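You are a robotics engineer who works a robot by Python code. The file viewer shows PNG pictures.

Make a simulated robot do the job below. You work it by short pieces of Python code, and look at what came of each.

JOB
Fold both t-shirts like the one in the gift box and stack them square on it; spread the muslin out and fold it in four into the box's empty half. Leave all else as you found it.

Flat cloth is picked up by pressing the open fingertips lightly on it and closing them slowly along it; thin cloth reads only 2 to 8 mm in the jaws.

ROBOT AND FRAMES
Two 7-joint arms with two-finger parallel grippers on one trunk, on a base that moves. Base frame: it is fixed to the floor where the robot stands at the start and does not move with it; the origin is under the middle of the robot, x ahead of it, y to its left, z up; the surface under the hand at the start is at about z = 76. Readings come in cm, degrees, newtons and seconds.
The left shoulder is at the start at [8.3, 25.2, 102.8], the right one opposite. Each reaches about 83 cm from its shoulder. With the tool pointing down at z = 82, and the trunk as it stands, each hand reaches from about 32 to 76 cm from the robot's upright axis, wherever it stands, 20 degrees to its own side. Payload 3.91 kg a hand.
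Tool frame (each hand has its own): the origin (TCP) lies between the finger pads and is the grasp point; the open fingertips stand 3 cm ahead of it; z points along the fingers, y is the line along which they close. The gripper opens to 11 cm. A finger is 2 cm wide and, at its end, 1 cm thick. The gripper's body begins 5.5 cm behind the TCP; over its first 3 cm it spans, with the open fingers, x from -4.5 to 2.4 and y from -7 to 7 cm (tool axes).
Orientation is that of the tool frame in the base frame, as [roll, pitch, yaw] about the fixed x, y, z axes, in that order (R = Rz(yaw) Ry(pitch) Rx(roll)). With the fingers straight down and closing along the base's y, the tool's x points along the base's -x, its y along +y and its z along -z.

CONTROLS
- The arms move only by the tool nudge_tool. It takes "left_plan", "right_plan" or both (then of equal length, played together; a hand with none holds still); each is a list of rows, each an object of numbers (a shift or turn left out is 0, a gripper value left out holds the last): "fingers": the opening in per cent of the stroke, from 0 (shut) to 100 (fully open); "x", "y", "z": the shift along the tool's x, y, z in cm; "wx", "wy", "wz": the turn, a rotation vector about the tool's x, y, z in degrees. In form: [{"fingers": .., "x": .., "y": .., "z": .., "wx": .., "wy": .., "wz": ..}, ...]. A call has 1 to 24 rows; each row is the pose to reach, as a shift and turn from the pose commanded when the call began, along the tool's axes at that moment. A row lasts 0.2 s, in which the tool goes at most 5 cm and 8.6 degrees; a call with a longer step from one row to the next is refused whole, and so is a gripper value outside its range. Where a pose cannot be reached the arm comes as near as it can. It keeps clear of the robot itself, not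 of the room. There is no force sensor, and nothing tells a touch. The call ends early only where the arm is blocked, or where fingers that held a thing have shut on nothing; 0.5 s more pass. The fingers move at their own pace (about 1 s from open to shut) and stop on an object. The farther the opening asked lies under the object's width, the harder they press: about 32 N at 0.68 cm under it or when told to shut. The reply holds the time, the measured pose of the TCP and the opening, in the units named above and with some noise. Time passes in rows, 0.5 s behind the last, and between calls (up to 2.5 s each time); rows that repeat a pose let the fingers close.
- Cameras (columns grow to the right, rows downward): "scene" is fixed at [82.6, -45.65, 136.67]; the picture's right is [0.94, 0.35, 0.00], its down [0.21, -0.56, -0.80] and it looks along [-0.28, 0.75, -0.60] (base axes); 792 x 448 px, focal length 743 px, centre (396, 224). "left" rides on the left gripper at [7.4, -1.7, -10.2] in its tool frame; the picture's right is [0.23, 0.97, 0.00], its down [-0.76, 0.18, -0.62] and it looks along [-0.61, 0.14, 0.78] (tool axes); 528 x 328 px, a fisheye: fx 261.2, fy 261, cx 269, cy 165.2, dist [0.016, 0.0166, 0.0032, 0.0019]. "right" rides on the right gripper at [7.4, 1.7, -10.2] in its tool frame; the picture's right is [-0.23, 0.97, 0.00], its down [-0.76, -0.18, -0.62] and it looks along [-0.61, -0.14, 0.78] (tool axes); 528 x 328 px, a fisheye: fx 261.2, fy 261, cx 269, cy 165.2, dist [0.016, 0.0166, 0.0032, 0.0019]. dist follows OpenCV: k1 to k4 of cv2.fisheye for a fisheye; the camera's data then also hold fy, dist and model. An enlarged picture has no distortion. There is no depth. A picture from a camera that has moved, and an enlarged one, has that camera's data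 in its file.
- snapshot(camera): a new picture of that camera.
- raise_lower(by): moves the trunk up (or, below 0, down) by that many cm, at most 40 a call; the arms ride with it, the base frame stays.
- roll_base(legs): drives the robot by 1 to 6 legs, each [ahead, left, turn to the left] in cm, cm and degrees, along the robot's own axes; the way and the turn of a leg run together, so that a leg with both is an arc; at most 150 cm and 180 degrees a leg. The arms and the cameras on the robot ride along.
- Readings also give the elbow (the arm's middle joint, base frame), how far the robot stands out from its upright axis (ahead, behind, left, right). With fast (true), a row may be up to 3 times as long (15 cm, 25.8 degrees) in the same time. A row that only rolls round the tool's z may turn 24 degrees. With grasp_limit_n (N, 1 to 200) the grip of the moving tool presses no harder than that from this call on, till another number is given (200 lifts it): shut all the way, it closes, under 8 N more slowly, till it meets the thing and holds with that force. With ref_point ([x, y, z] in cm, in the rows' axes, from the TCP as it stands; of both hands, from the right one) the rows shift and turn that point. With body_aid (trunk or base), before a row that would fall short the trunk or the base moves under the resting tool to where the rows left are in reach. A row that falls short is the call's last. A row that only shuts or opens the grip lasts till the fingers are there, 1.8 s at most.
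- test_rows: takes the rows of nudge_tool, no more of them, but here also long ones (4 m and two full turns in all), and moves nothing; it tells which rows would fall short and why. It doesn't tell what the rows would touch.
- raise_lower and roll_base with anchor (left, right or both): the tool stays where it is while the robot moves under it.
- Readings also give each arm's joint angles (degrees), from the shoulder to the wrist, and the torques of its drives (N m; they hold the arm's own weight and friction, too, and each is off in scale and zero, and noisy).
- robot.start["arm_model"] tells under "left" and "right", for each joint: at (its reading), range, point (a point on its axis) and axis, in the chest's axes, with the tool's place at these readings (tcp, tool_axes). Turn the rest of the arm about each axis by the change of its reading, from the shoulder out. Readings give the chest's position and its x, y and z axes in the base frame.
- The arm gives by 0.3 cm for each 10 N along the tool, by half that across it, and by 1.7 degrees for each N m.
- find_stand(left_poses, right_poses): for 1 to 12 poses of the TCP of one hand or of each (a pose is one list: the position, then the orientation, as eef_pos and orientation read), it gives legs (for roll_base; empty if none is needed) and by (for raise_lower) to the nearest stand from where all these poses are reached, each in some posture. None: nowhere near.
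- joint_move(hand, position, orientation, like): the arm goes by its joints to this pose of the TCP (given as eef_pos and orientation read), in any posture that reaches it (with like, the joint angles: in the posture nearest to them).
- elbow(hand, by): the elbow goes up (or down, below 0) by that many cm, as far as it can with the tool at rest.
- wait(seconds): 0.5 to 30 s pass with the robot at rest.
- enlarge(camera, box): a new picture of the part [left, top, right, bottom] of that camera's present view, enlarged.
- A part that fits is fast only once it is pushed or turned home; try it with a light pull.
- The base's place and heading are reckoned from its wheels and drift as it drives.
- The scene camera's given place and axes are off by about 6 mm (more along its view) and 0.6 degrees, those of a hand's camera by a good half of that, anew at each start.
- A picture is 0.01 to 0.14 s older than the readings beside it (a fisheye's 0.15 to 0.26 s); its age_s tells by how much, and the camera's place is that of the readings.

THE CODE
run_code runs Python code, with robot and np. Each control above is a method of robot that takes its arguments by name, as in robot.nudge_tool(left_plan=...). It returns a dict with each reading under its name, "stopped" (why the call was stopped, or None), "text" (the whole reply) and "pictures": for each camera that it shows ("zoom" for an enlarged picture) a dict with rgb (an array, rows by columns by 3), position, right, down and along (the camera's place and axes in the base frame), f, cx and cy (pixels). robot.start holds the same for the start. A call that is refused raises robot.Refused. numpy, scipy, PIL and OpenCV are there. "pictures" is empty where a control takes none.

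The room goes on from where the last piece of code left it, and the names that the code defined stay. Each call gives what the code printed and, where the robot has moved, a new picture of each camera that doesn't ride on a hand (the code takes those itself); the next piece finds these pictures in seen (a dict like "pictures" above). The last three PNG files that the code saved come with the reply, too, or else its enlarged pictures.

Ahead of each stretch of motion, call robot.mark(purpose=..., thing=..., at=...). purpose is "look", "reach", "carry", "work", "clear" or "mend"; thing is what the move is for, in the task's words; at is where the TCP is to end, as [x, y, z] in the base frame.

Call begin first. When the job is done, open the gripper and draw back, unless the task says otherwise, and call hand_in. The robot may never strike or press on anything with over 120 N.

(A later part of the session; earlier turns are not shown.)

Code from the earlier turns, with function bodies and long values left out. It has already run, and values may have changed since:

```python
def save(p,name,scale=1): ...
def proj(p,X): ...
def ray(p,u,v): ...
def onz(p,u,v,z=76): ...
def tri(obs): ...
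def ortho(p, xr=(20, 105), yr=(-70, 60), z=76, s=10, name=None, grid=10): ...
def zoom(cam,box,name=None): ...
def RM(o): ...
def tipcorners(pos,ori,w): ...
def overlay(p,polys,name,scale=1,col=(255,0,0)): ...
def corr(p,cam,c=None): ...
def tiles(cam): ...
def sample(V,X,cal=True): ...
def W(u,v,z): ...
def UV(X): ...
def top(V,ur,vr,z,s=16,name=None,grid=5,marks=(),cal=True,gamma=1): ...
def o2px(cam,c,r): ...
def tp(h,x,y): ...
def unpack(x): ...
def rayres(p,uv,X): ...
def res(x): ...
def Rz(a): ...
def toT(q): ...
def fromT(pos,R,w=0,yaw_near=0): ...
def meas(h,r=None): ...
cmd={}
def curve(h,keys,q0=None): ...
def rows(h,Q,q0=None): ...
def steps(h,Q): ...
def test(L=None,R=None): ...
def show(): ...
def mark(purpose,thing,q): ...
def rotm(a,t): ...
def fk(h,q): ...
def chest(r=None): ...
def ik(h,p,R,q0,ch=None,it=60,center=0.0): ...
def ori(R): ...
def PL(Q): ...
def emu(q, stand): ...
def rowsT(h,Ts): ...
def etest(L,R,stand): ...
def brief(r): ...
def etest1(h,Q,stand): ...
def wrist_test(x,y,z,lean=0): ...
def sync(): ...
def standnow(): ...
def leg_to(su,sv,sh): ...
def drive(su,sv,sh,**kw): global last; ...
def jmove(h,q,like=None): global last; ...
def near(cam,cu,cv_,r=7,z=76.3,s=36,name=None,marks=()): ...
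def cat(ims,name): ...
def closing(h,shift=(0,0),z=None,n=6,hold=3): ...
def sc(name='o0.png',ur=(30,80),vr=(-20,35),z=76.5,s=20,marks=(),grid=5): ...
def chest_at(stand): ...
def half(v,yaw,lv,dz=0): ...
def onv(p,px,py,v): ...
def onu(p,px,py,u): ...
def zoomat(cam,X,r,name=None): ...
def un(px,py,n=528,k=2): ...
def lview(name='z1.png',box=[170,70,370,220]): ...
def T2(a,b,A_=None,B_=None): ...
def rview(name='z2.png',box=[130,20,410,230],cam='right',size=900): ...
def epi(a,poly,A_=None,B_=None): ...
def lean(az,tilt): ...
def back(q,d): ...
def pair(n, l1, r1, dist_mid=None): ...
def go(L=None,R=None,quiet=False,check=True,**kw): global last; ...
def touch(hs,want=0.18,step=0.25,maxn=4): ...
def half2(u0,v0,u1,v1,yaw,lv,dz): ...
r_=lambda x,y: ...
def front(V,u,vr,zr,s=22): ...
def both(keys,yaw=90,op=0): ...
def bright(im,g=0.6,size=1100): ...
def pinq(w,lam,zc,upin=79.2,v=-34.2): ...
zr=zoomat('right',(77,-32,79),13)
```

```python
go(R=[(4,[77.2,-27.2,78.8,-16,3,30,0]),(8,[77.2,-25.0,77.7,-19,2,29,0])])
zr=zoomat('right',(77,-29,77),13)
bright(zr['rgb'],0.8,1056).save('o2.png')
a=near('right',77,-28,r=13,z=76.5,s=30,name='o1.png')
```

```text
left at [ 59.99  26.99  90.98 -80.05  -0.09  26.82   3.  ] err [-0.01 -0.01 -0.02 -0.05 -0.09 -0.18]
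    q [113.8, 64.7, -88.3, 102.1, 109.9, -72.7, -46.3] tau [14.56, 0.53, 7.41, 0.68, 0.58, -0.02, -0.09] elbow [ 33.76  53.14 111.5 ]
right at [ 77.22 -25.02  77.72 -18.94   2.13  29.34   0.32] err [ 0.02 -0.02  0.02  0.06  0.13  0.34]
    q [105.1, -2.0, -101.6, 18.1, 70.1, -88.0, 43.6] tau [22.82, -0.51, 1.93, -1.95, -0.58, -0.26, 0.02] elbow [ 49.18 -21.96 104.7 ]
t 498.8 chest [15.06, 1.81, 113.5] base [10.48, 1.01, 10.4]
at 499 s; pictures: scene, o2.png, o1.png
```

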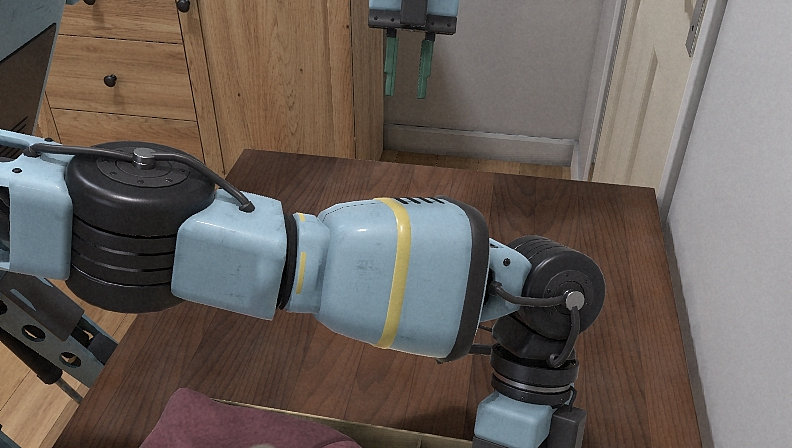

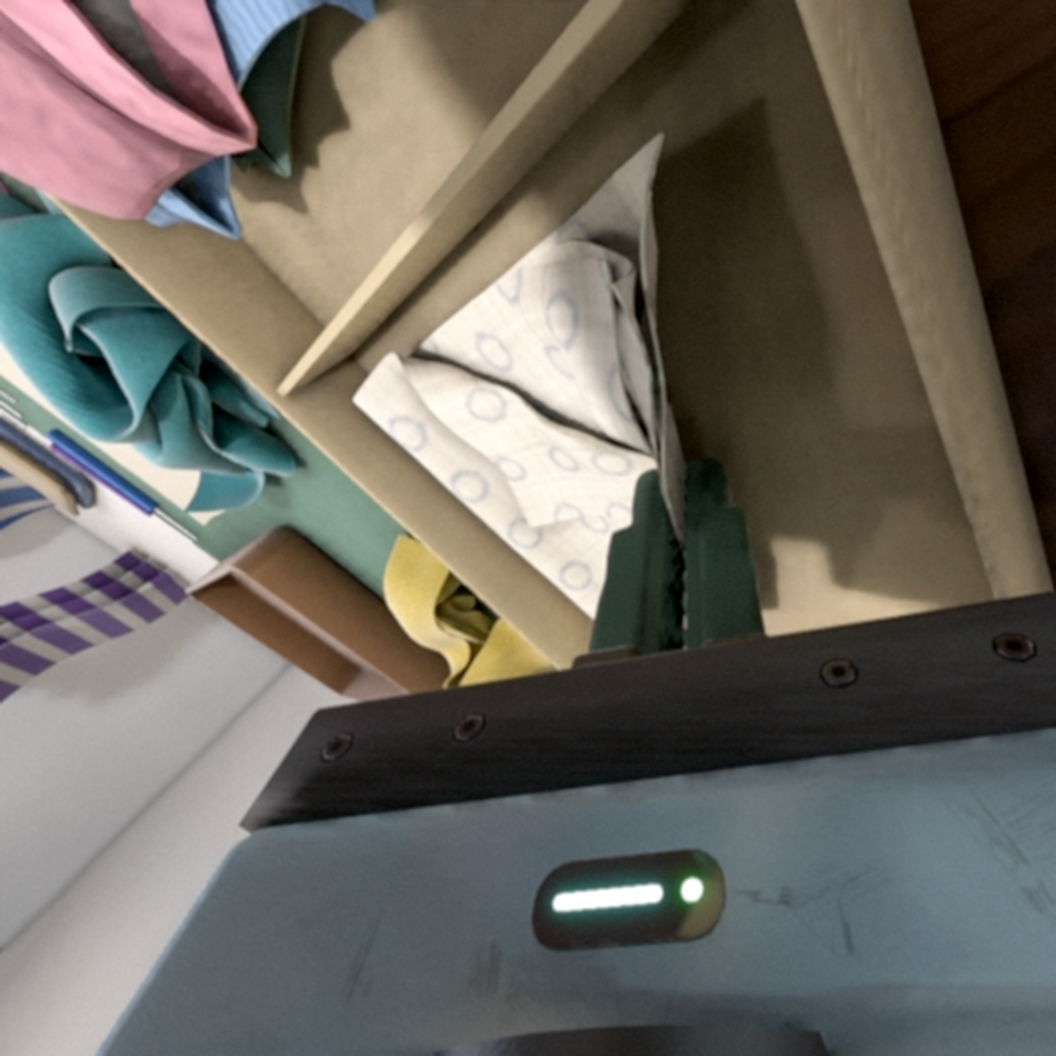

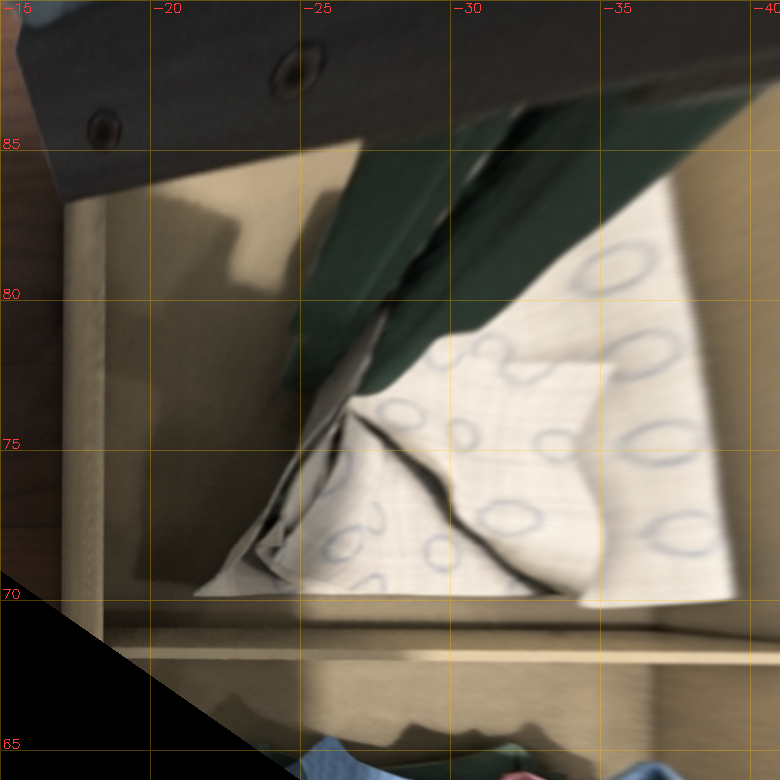

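```python
go(R=[(3,[77.3,-24.0,77.5,-19,2,28,0])],quiet=True)
mark('clear','muslin',[76,-24,86,-10,0,10,0])
q=cmd['right'].copy()
Q=[[77.3,-24.0,77.6,-19,2,28,1.7],[77.3,-24.0,77.6,-19,2,28,1.7]]
go(R=np.array(Q),quiet=True)
go(R=[(4,[77.3,-22.2,77.6,-17,1,22,1.7]),(7,[77.3,-21.2,78.0,-14,0,12,1.7]),(11,[77,-21.5,82,-10,0,8,1.7]),(15,[76,-25,86,-6,0,5,1.7])])
zr=zoomat('right',(77,-28,77),13)
bright(zr['rgb'],0.8,1056).save('o2.png')
a=near('right',77,-28,r=12,z=76.7,s=36,name='o1.png')
```

```text
left at [ 59.99  26.99  90.94 -79.95  -0.13  26.82   3.  ] err [-0.01 -0.01 -0.06  0.05 -0.13 -0.18]
    q [113.9, 64.7, -88.3, 102.1, 109.9, -72.7, -46.3] tau [15.14, 0.73, 7.69, 1.4, 0.6, -0.08, -0.02] elbow [ 33.76  53.14 111.5 ]
right at [ 76.05 -24.98  86.    -6.13  -0.06   5.04   1.73] err [ 0.05  0.02  0.   -0.13 -0.06  0.04]
    q [114.3, 24.1, -92.0, 56.2, 84.9, -88.0, 38.7] tau [22.53, -0.2, 7.13, -0.38, -0.16, -0.06, 0.07] elbow [ 48.49 -36.85 110.52]
t 504.2 chest [15.07, 1.82, 113.46] base [10.48, 1.01, 10.4]
at 504 s; pictures: scene, o2.png, o1.png
```

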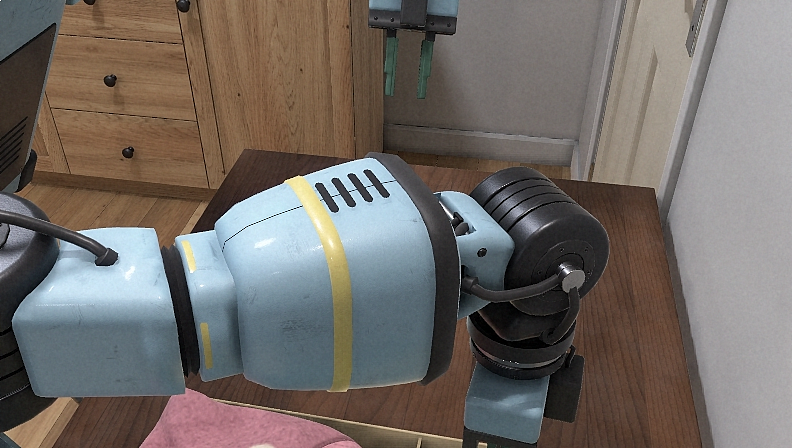

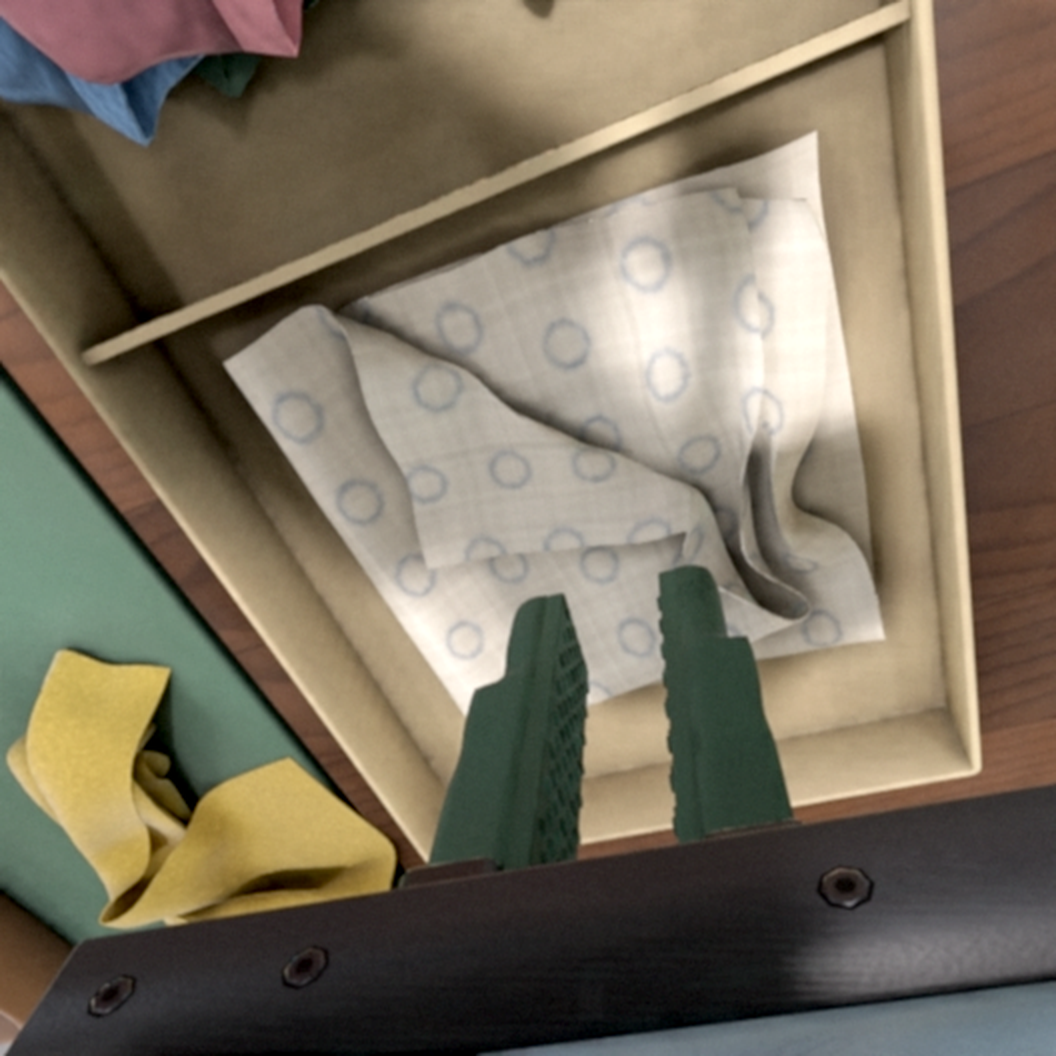

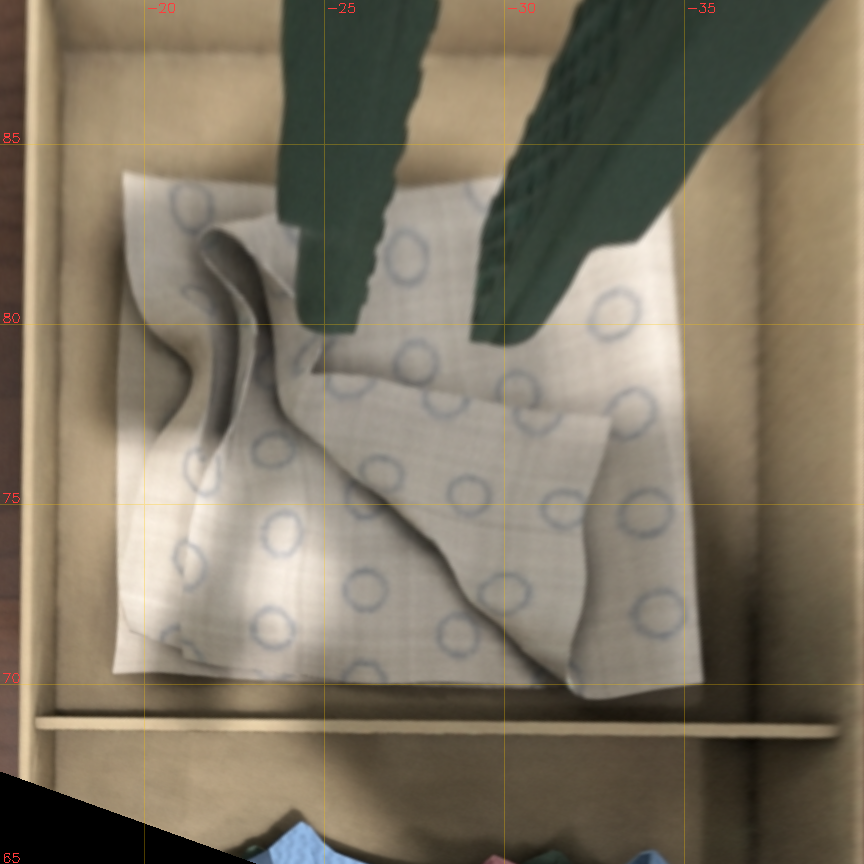

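```python
A1=zoomat('right',(78.5,-23,77.5),6.5)
bright(A1['rgb'],0.9,1056).save('o2.png')
A1b=zoomat('right',(74.5,-30.5,77),6.5)
bright(A1b['rgb'],0.9,1056).save('o1.png')
A1c=zoomat('right',(72,-22,76.5),5)
bright(A1c['rgb'],0.9,1056).save('o0.png')
print(UV(A1['position']))
```

```text
[ 68.62 -21.27  99.27]
at 504 s; pictures: o2.png, o1.png, o0.png
```

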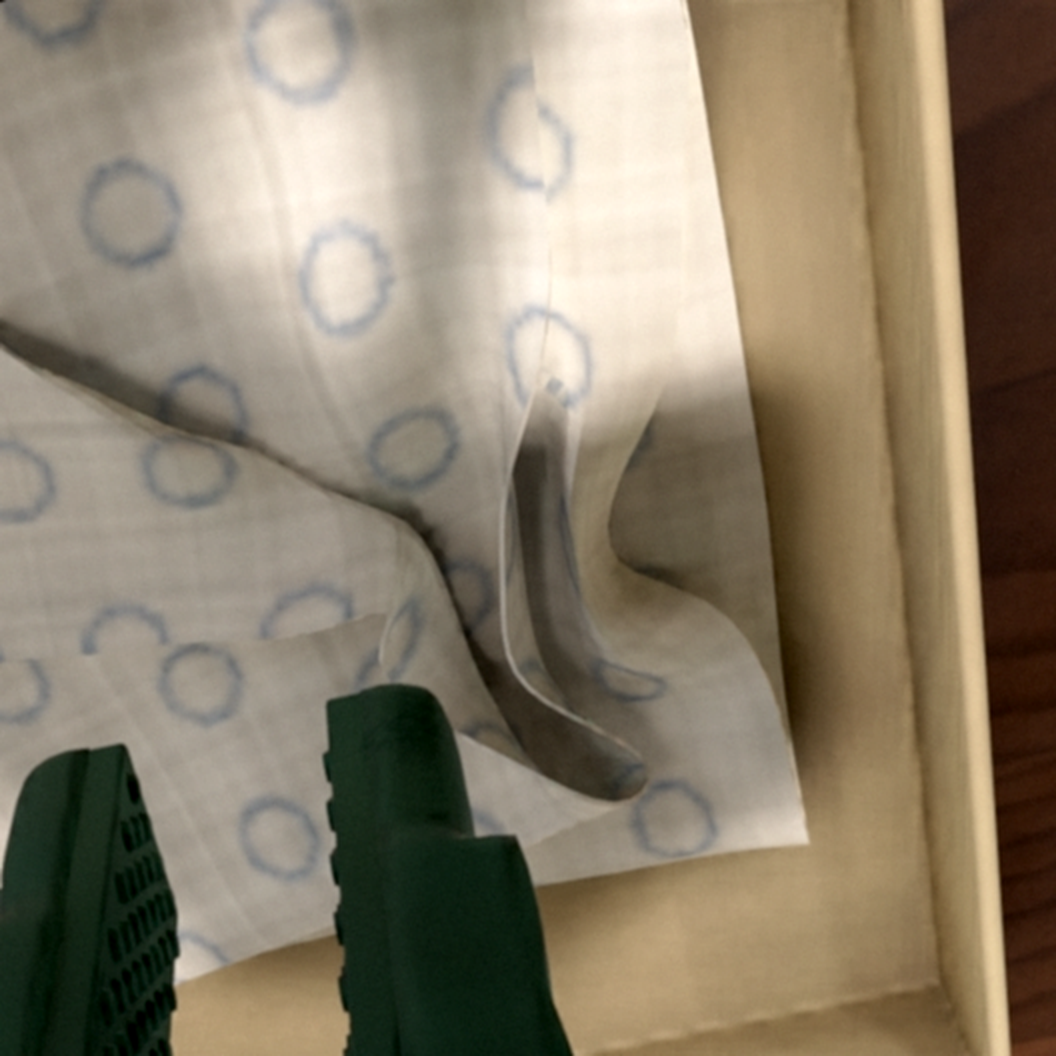

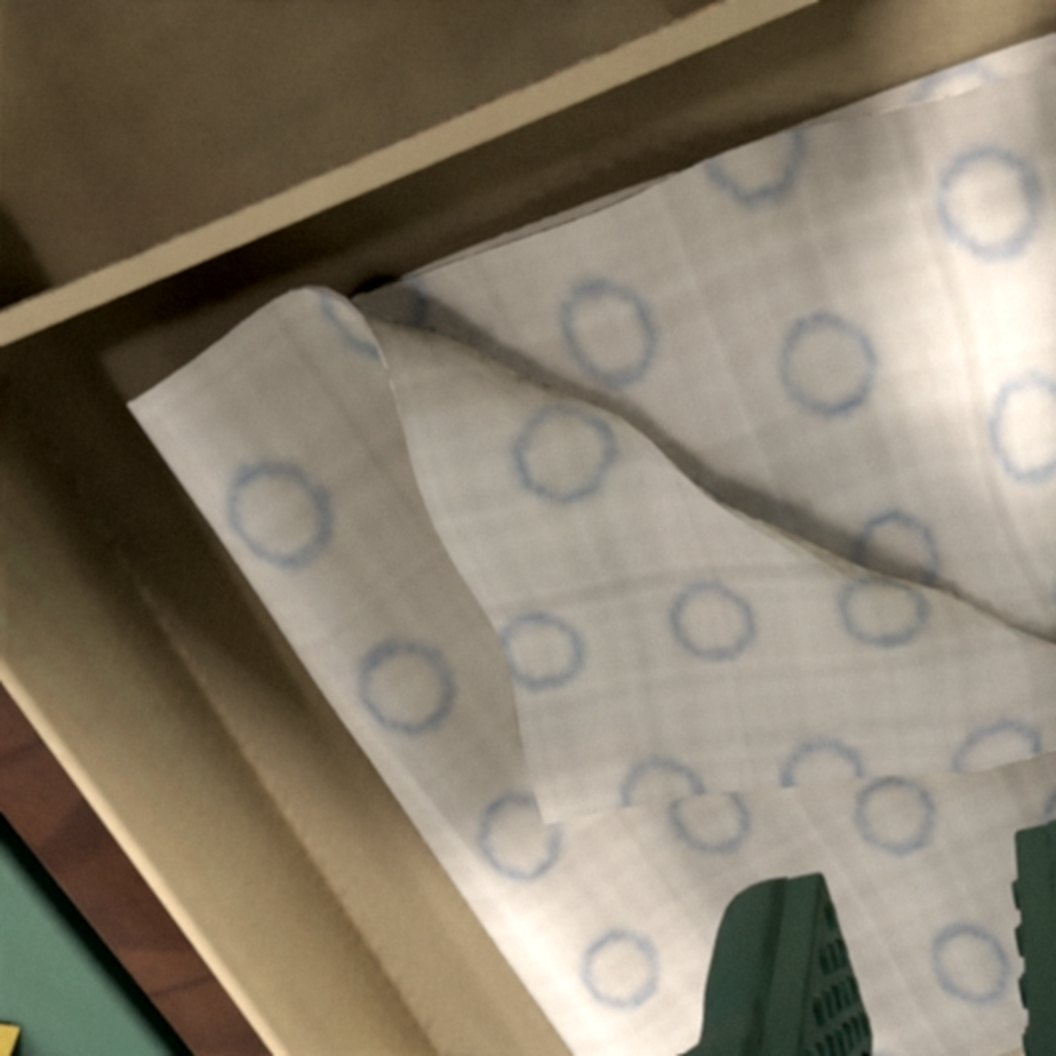

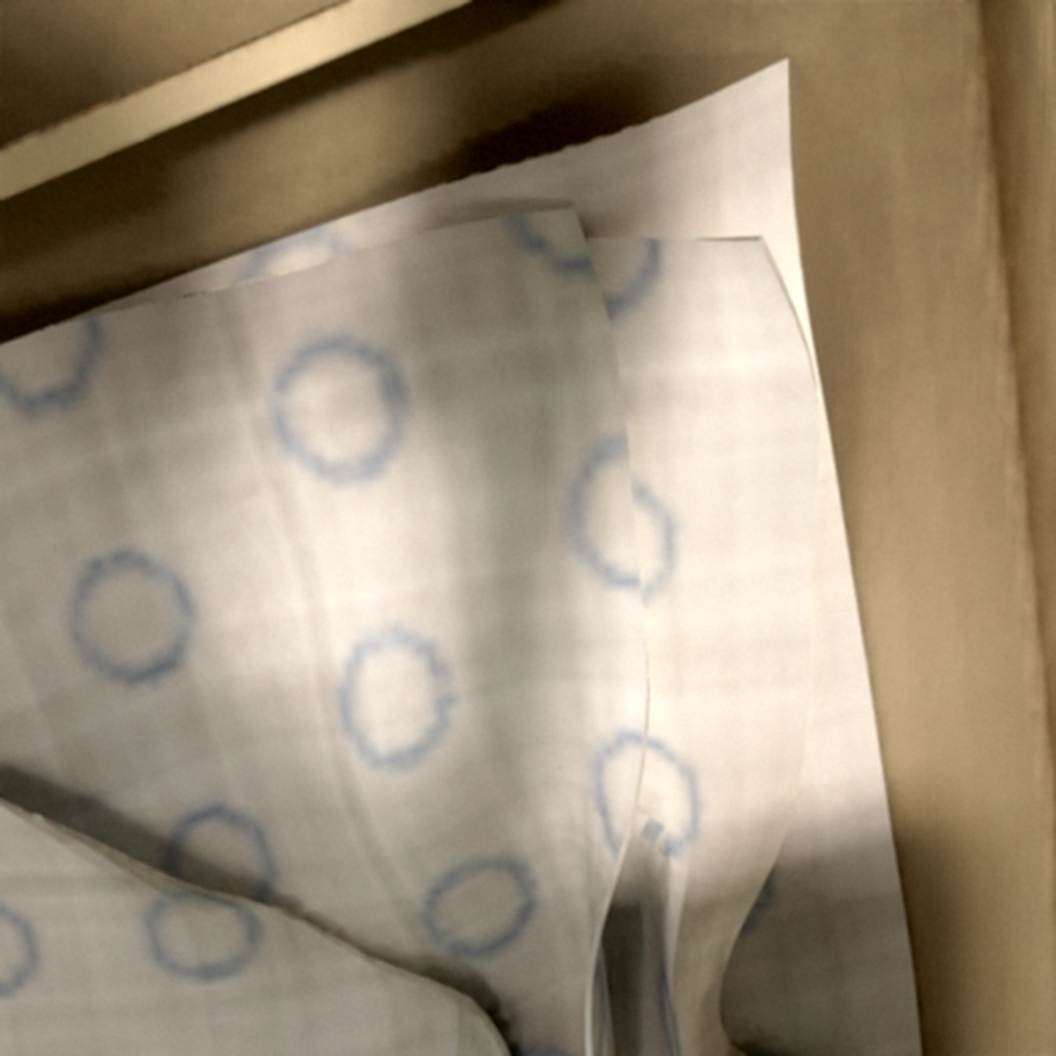

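```python
mark('mend','muslin',[78,-24,77.3,0,0,5,3.6])
go(R=[(6,[77.8,-24,81.2,0,-2,20,3.6])])
B1=zoomat('right',(78.5,-23,77.5),6.5)
bright(B1['rgb'],0.9,1056).save('o2.png')
B1c=zoomat('right',(72,-22,76.5),5)
bright(B1c['rgb'],0.9,1056).save('o0.png')
B1b=zoomat('right',(74.5,-30.5,77),6.5)
bright(B1b['rgb'],0.9,1056).save('o1.png')
print(UV(B1['position']))
```

```text
left at [ 59.99  26.99  90.98 -80.05  -0.09  26.82   3.  ] err [-0.01 -0.01 -0.02 -0.05 -0.09 -0.18]
    q [113.9, 64.7, -88.3, 102.1, 109.9, -72.8, -46.3] tau [14.36, 1.03, 7.74, 0.9, 0.54, 0.02, -0.1] elbow [ 33.76  53.14 111.5 ]
right at [ 77.77 -23.99  81.26   0.16  -2.    20.09   3.43] err [-0.03  0.01  0.06  0.16  0.    0.09]
    q [111.0, 11.5, -99.2, 43.1, 75.1, -87.3, 34.0] tau [22.93, 0.2, 4.68, -1.16, -0.45, -0.31, 0.06] elbow [ 49.89 -29.8  108.19]
t 505.8 chest [15.06, 1.82, 113.46] base [10.48, 1.01, 10.4]
[ 69.68 -17.85  93.13]
at 506 s; pictures: scene, o2.png, o0.png, o1.png
```

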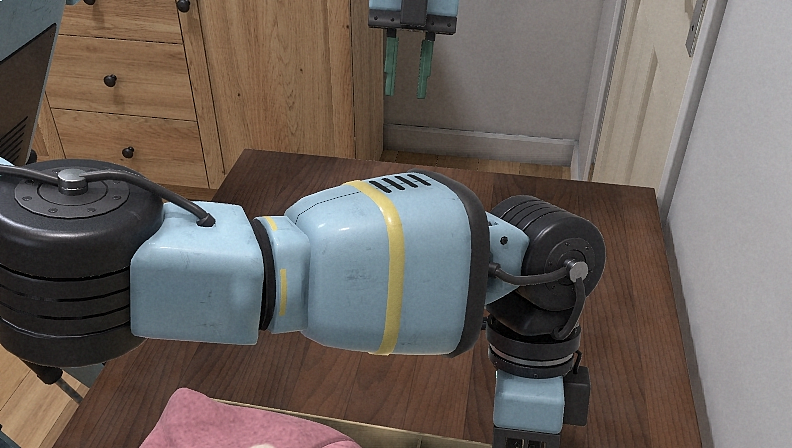

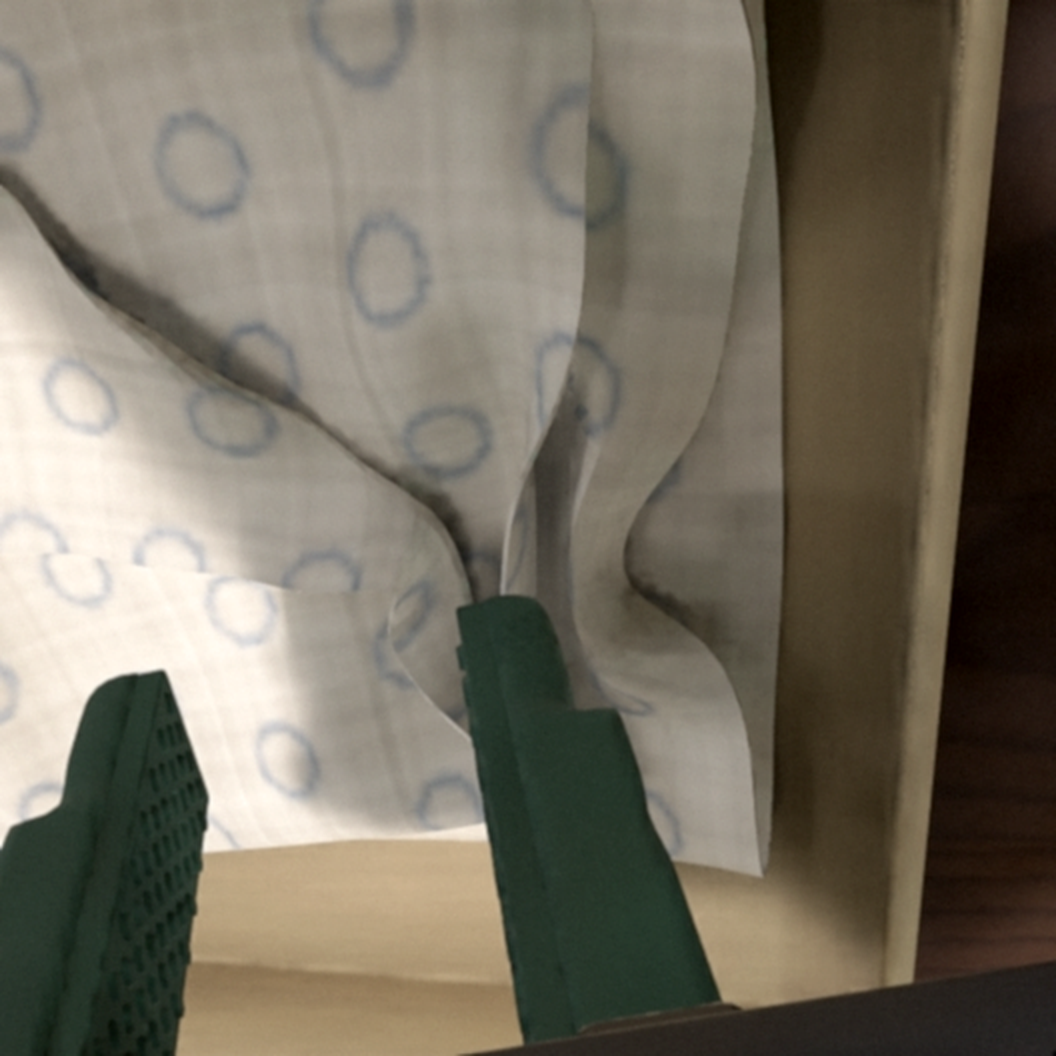

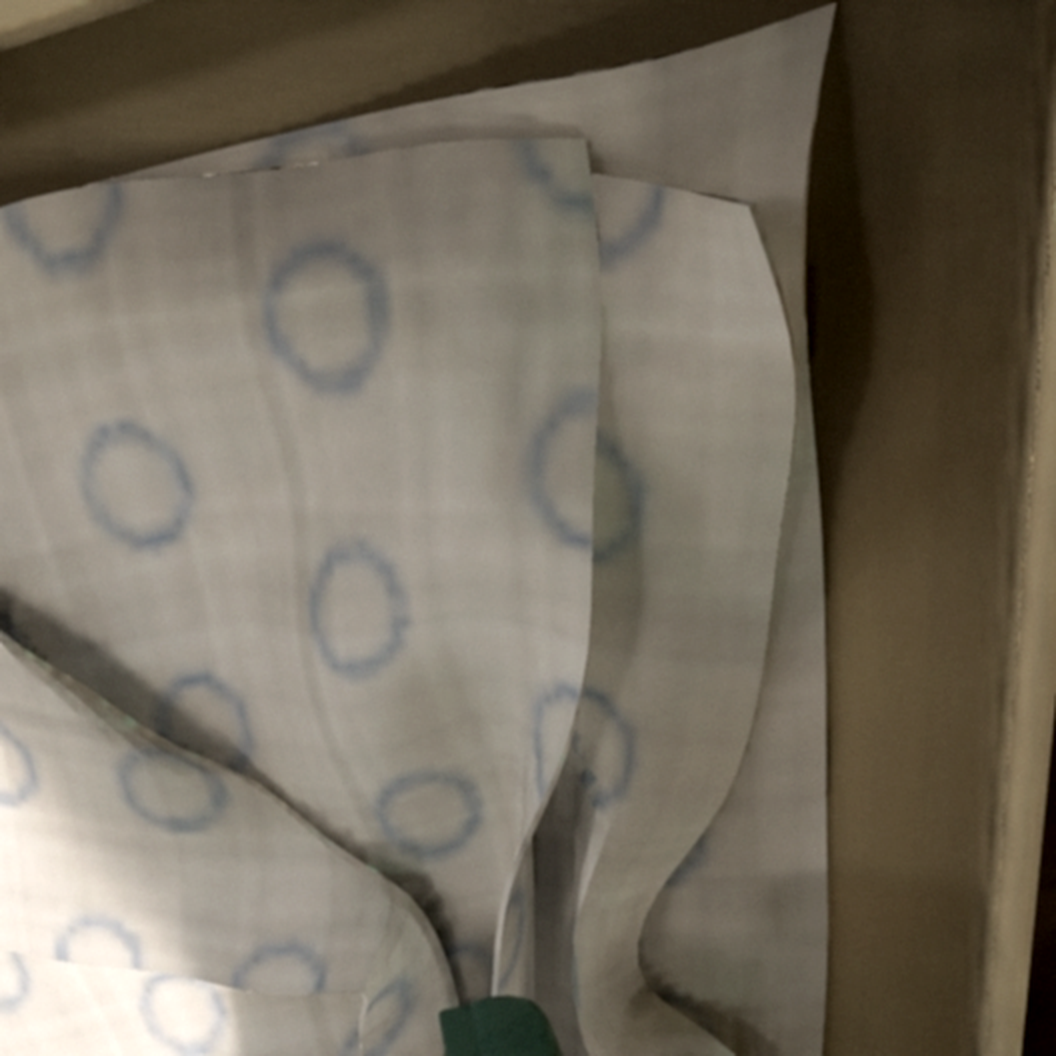

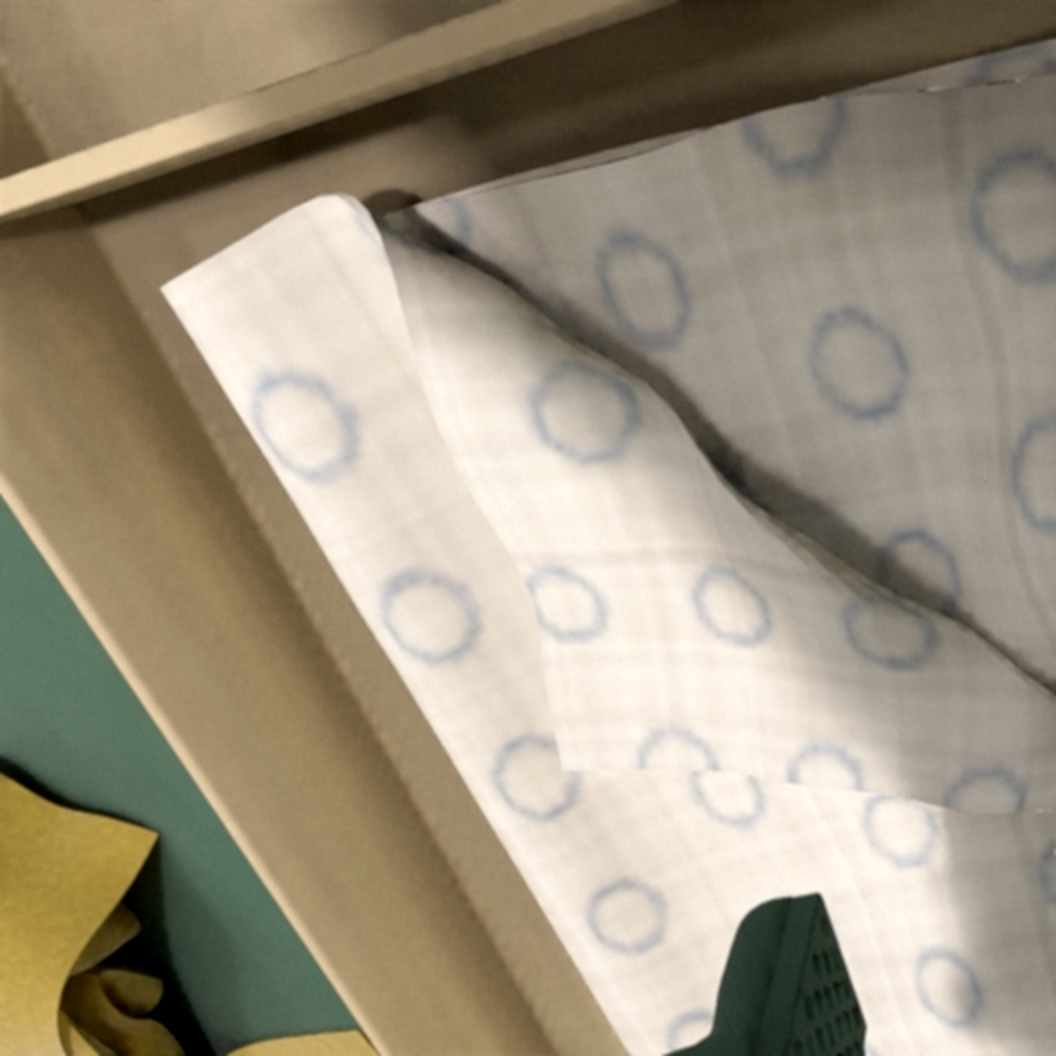

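```python
def tt(nm,a,b,A_,B_): 
    X,e=T2((a[0]/2,a[1]/2),(b[0]/2,b[1]/2),A_,B_); print(f'{nm:22s}',X,e[0])
tt('L3/4 far corner',(808,843),(765,877),A1,B1)
tt('L1 kink',(387,615),(395,598),A1,B1)
tt('flap dot F1c',(188,470),(232,418),A1,B1)
tt('L2 dot F1 (77)',(412,448),(447,440),A1,B1)
tt('L2 dot F1 (74)',(346,278),(388,269),A1,B1)
tt('L2 dot F2 (72)',(131,212),(202,164),A1,B1)
tt('L1 dot C79',(200,683),(241,609),A1,B1)
tt('L1 dot C82',(279,838),(287,761),A1,B1)
tt('L3 edge kink',(620,562),(632,586),A1,B1)
tt('L3 speck',(554,387),(580,412),A1,B1)
tt('L2 edge dot top',(538,310),(575,335),A1,B1)
tt('hood dot',(403,635),(413,618),A1,B1)
tt('L4 corner',(788,60),(835,3),A1c,B1c)
tt('L3 corner',(762,238),(750,205),A1c,B1c)
tt('L2 corner',(573,206),(586,139),A1c,B1c)
tt('L2 dot F1 (71.5)',(340,410),(327,316),A1c,B1c)
tt('fold near',(129,403),(163,289),A1b,B1b)
tt('flap corner',(545,822),(565,769),A1b,B1b)
tt('A dot1',(280,512),(305,424),A1b,B1b)
tt('A dot2',(407,686),(430,616),A1b,B1b)
tt('A dot3',(520,836),(537,777),A1b,B1b)
tt('A dot4',(620,968),(628,916),A1b,B1b)
tt('flap F2',(565,453),(584,411),A1b,B1b)
tt('flap F1a',(541,651),(567,604),A1b,B1b)
tt('flap F1b',(712,621),(732,606),A1b,B1b)
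tt('L1 dot B',(710,815),(728,793),A1b,B1b)
tt('L2 dot F3',(609,332),(644,290),A1b,B1b)
```

```text
L3/4 far corner        [ 84.18 -19.41  76.83] 0.0
L1 kink                [ 78.4  -24.44  77.51] 0.05
flap dot F1c           [ 75.79 -26.52  76.94] 0.01
L2 dot F1 (77)         [ 76.61 -23.61  76.43] 0.01
L2 dot F1 (74)         [ 74.09 -23.75  77.11] 0.01
L2 dot F2 (72)         [ 72.66 -26.15  76.56] 0.03
L1 dot C79             [ 79.09 -27.61  76.43] 0.04
L1 dot C82             [ 81.51 -27.09  77.34] 0.04
L3 edge kink           [ 79.1  -21.26  76.28] 0.0
L3 speck               [ 76.22 -21.6   76.91] 0.01
L2 edge dot top        [ 75.26 -21.58  76.84] 0.0
hood dot               [ 78.89 -24.34  77.23] 0.06
L4 corner              [ 70.35 -19.09  76.59] 0.01
L3 corner              [ 71.38 -19.63  77.82] 0.01
L2 corner              [ 70.76 -21.08  76.72] 0.02
L2 dot F1 (71.5)       [ 71.53 -23.51  77.12] 0.02
fold near              [ 70.04 -34.52  78.18] 0.07
flap corner            [ 77.21 -32.58  77.4 ] 0.07
A dot1                 [ 71.81 -33.46  78.11] 0.06
A dot2                 [ 74.49 -33.23  77.88] 0.06
A dot3                 [ 77.19 -32.93  77.68] 0.06
A dot4                 [ 79.87 -32.59  77.55] 0.06
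flap F2                [ 72.46 -29.75  77.29] 0.04
flap F1a               [ 74.84 -31.48  77.06] 0.05
flap F1b               [ 75.29 -29.    76.71] 0.03
L1 dot B               [ 78.19 -30.37  76.59] 0.07
L2 dot F3              [ 71.43 -28.75  76.57] 0.04
at 506 s; pictures: none, as the robot has not moved
```

```python
go(R=[(4,[78.6,-25.1,79.0,0,-7,4,3.4]),(6,[78.6,-25.15,77.9,0,-8,0,3.4])])
C1=zoomat('right',(78.5,-24.5,77.3),4.5)
bright(C1['rgb'],0.9,1056).save('o2.png')
a=near('right',78.5,-24.5,r=4.9,z=77.3,s=80,name='o1.png')
```

```text
left at [ 59.99  27.    90.96 -80.05  -0.09  26.82   3.  ] err [-0.01 -0.   -0.04 -0.05 -0.09 -0.18]
    q [113.8, 64.7, -88.3, 102.1, 109.9, -72.7, -46.3] tau [14.29, 0.17, 8.15, 1.09, 0.58, -0.05, -0.1] elbow [ 33.76  53.14 111.5 ]
right at [ 78.65 -25.14  77.93   0.21  -8.1   -0.13   3.43] err [ 0.05  0.01  0.03  0.21 -0.1  -0.13]
    q [106.3, 24.6, -92.1, 52.9, 81.7, -71.1, 29.9] tau [21.88, 0.25, 6.87, -0.45, -0.24, 0.07, 0.07] elbow [ 47.83 -37.16 106.21]
t 507.5 chest [15.05, 1.82, 113.51] base [10.48, 1.01, 10.4]
at 507 s; pictures: scene, o2.png, o1.png
```

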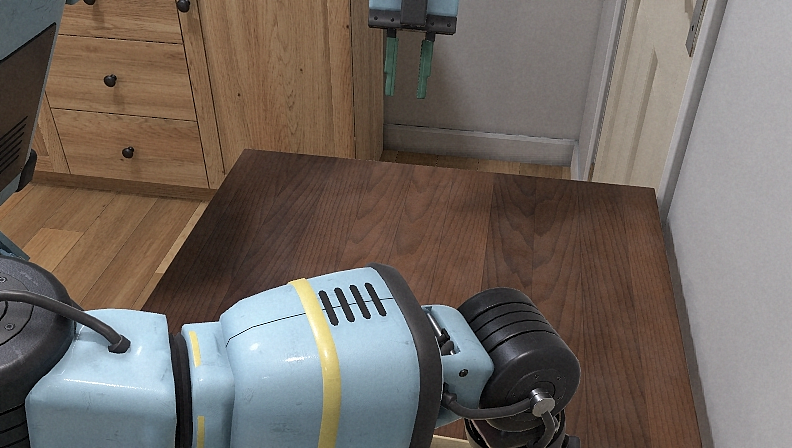

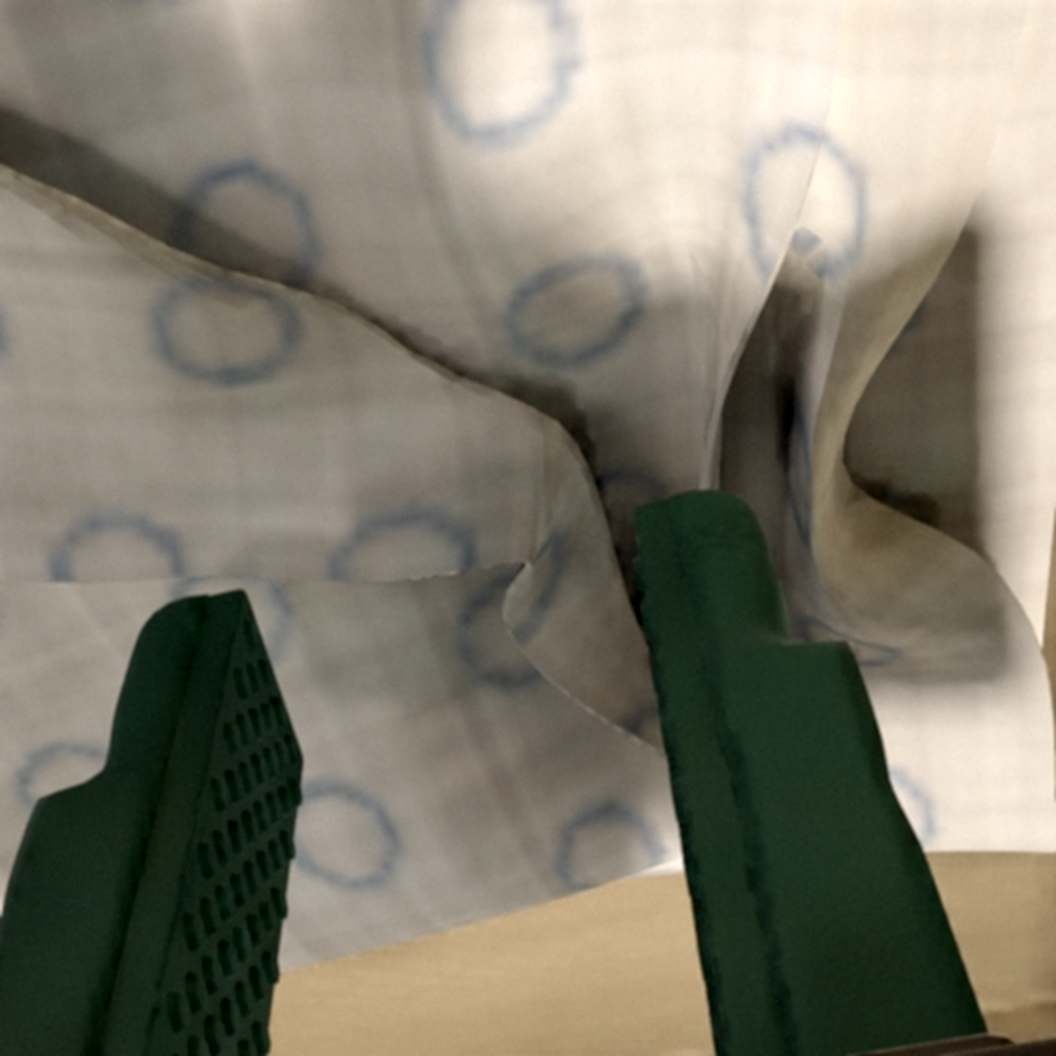

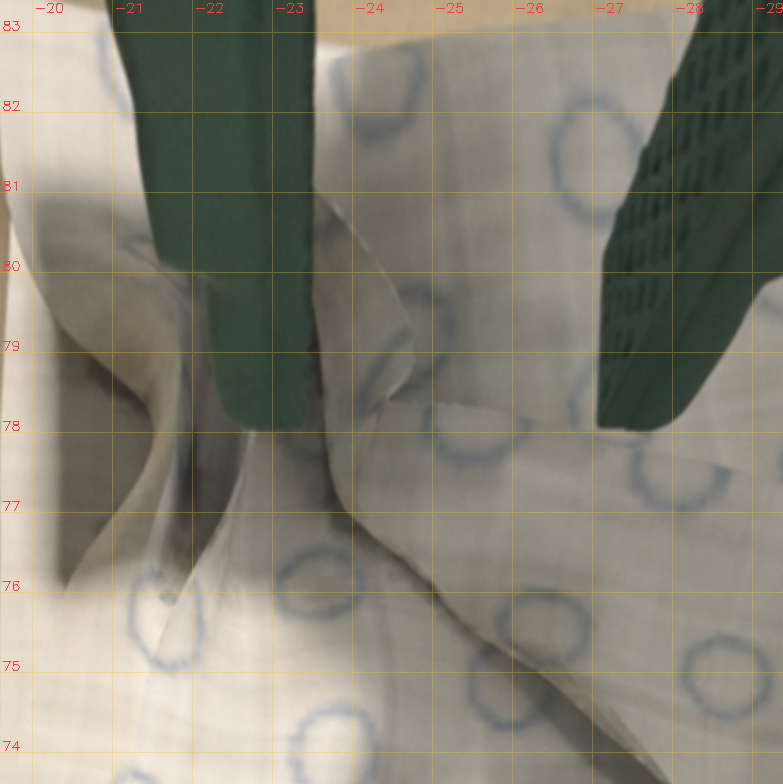

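```python
go(R=[(3,[78.5,-25.05,76.75,0,-8,0,3.4])],quiet=True)
go(R=closing('right',shift=(0,1.65),n=5))
C2=zoomat('right',(78.5,-24,77.3),5.5)
bright(C2['rgb'],0.9,1056).save('o2.png')
a=near('right',77,-28,r=12,z=76.7,s=36,name='o1.png')
```

```text
left at [ 59.99  26.99  90.97 -80.05  -0.09  26.82   3.  ] err [-0.01 -0.01 -0.03 -0.05 -0.09 -0.18]
    q [113.8, 64.6, -88.3, 102.1, 109.9, -72.7, -46.3] tau [14.88, 0.81, 7.89, 0.7, 0.55, -0.06, -0.12] elbow [ 33.76  53.14 111.5 ]
right at [ 78.49 -23.43  76.75   0.2   -8.1   -0.03   0.  ] err [-0.01 -0.03 -0.    0.2  -0.1  -0.03]
    q [105.0, 22.4, -91.9, 51.9, 80.6, -70.5, 31.3] tau [22.13, 1.13, 6.68, -0.48, -0.05, 0.07, 0.05] elbow [ 48.04 -35.95 105.5 ]
t 510.2 chest [15.05, 1.81, 113.51] base [10.48, 1.01, 10.4]
at 510 s; pictures: scene, o2.png, o1.png
```

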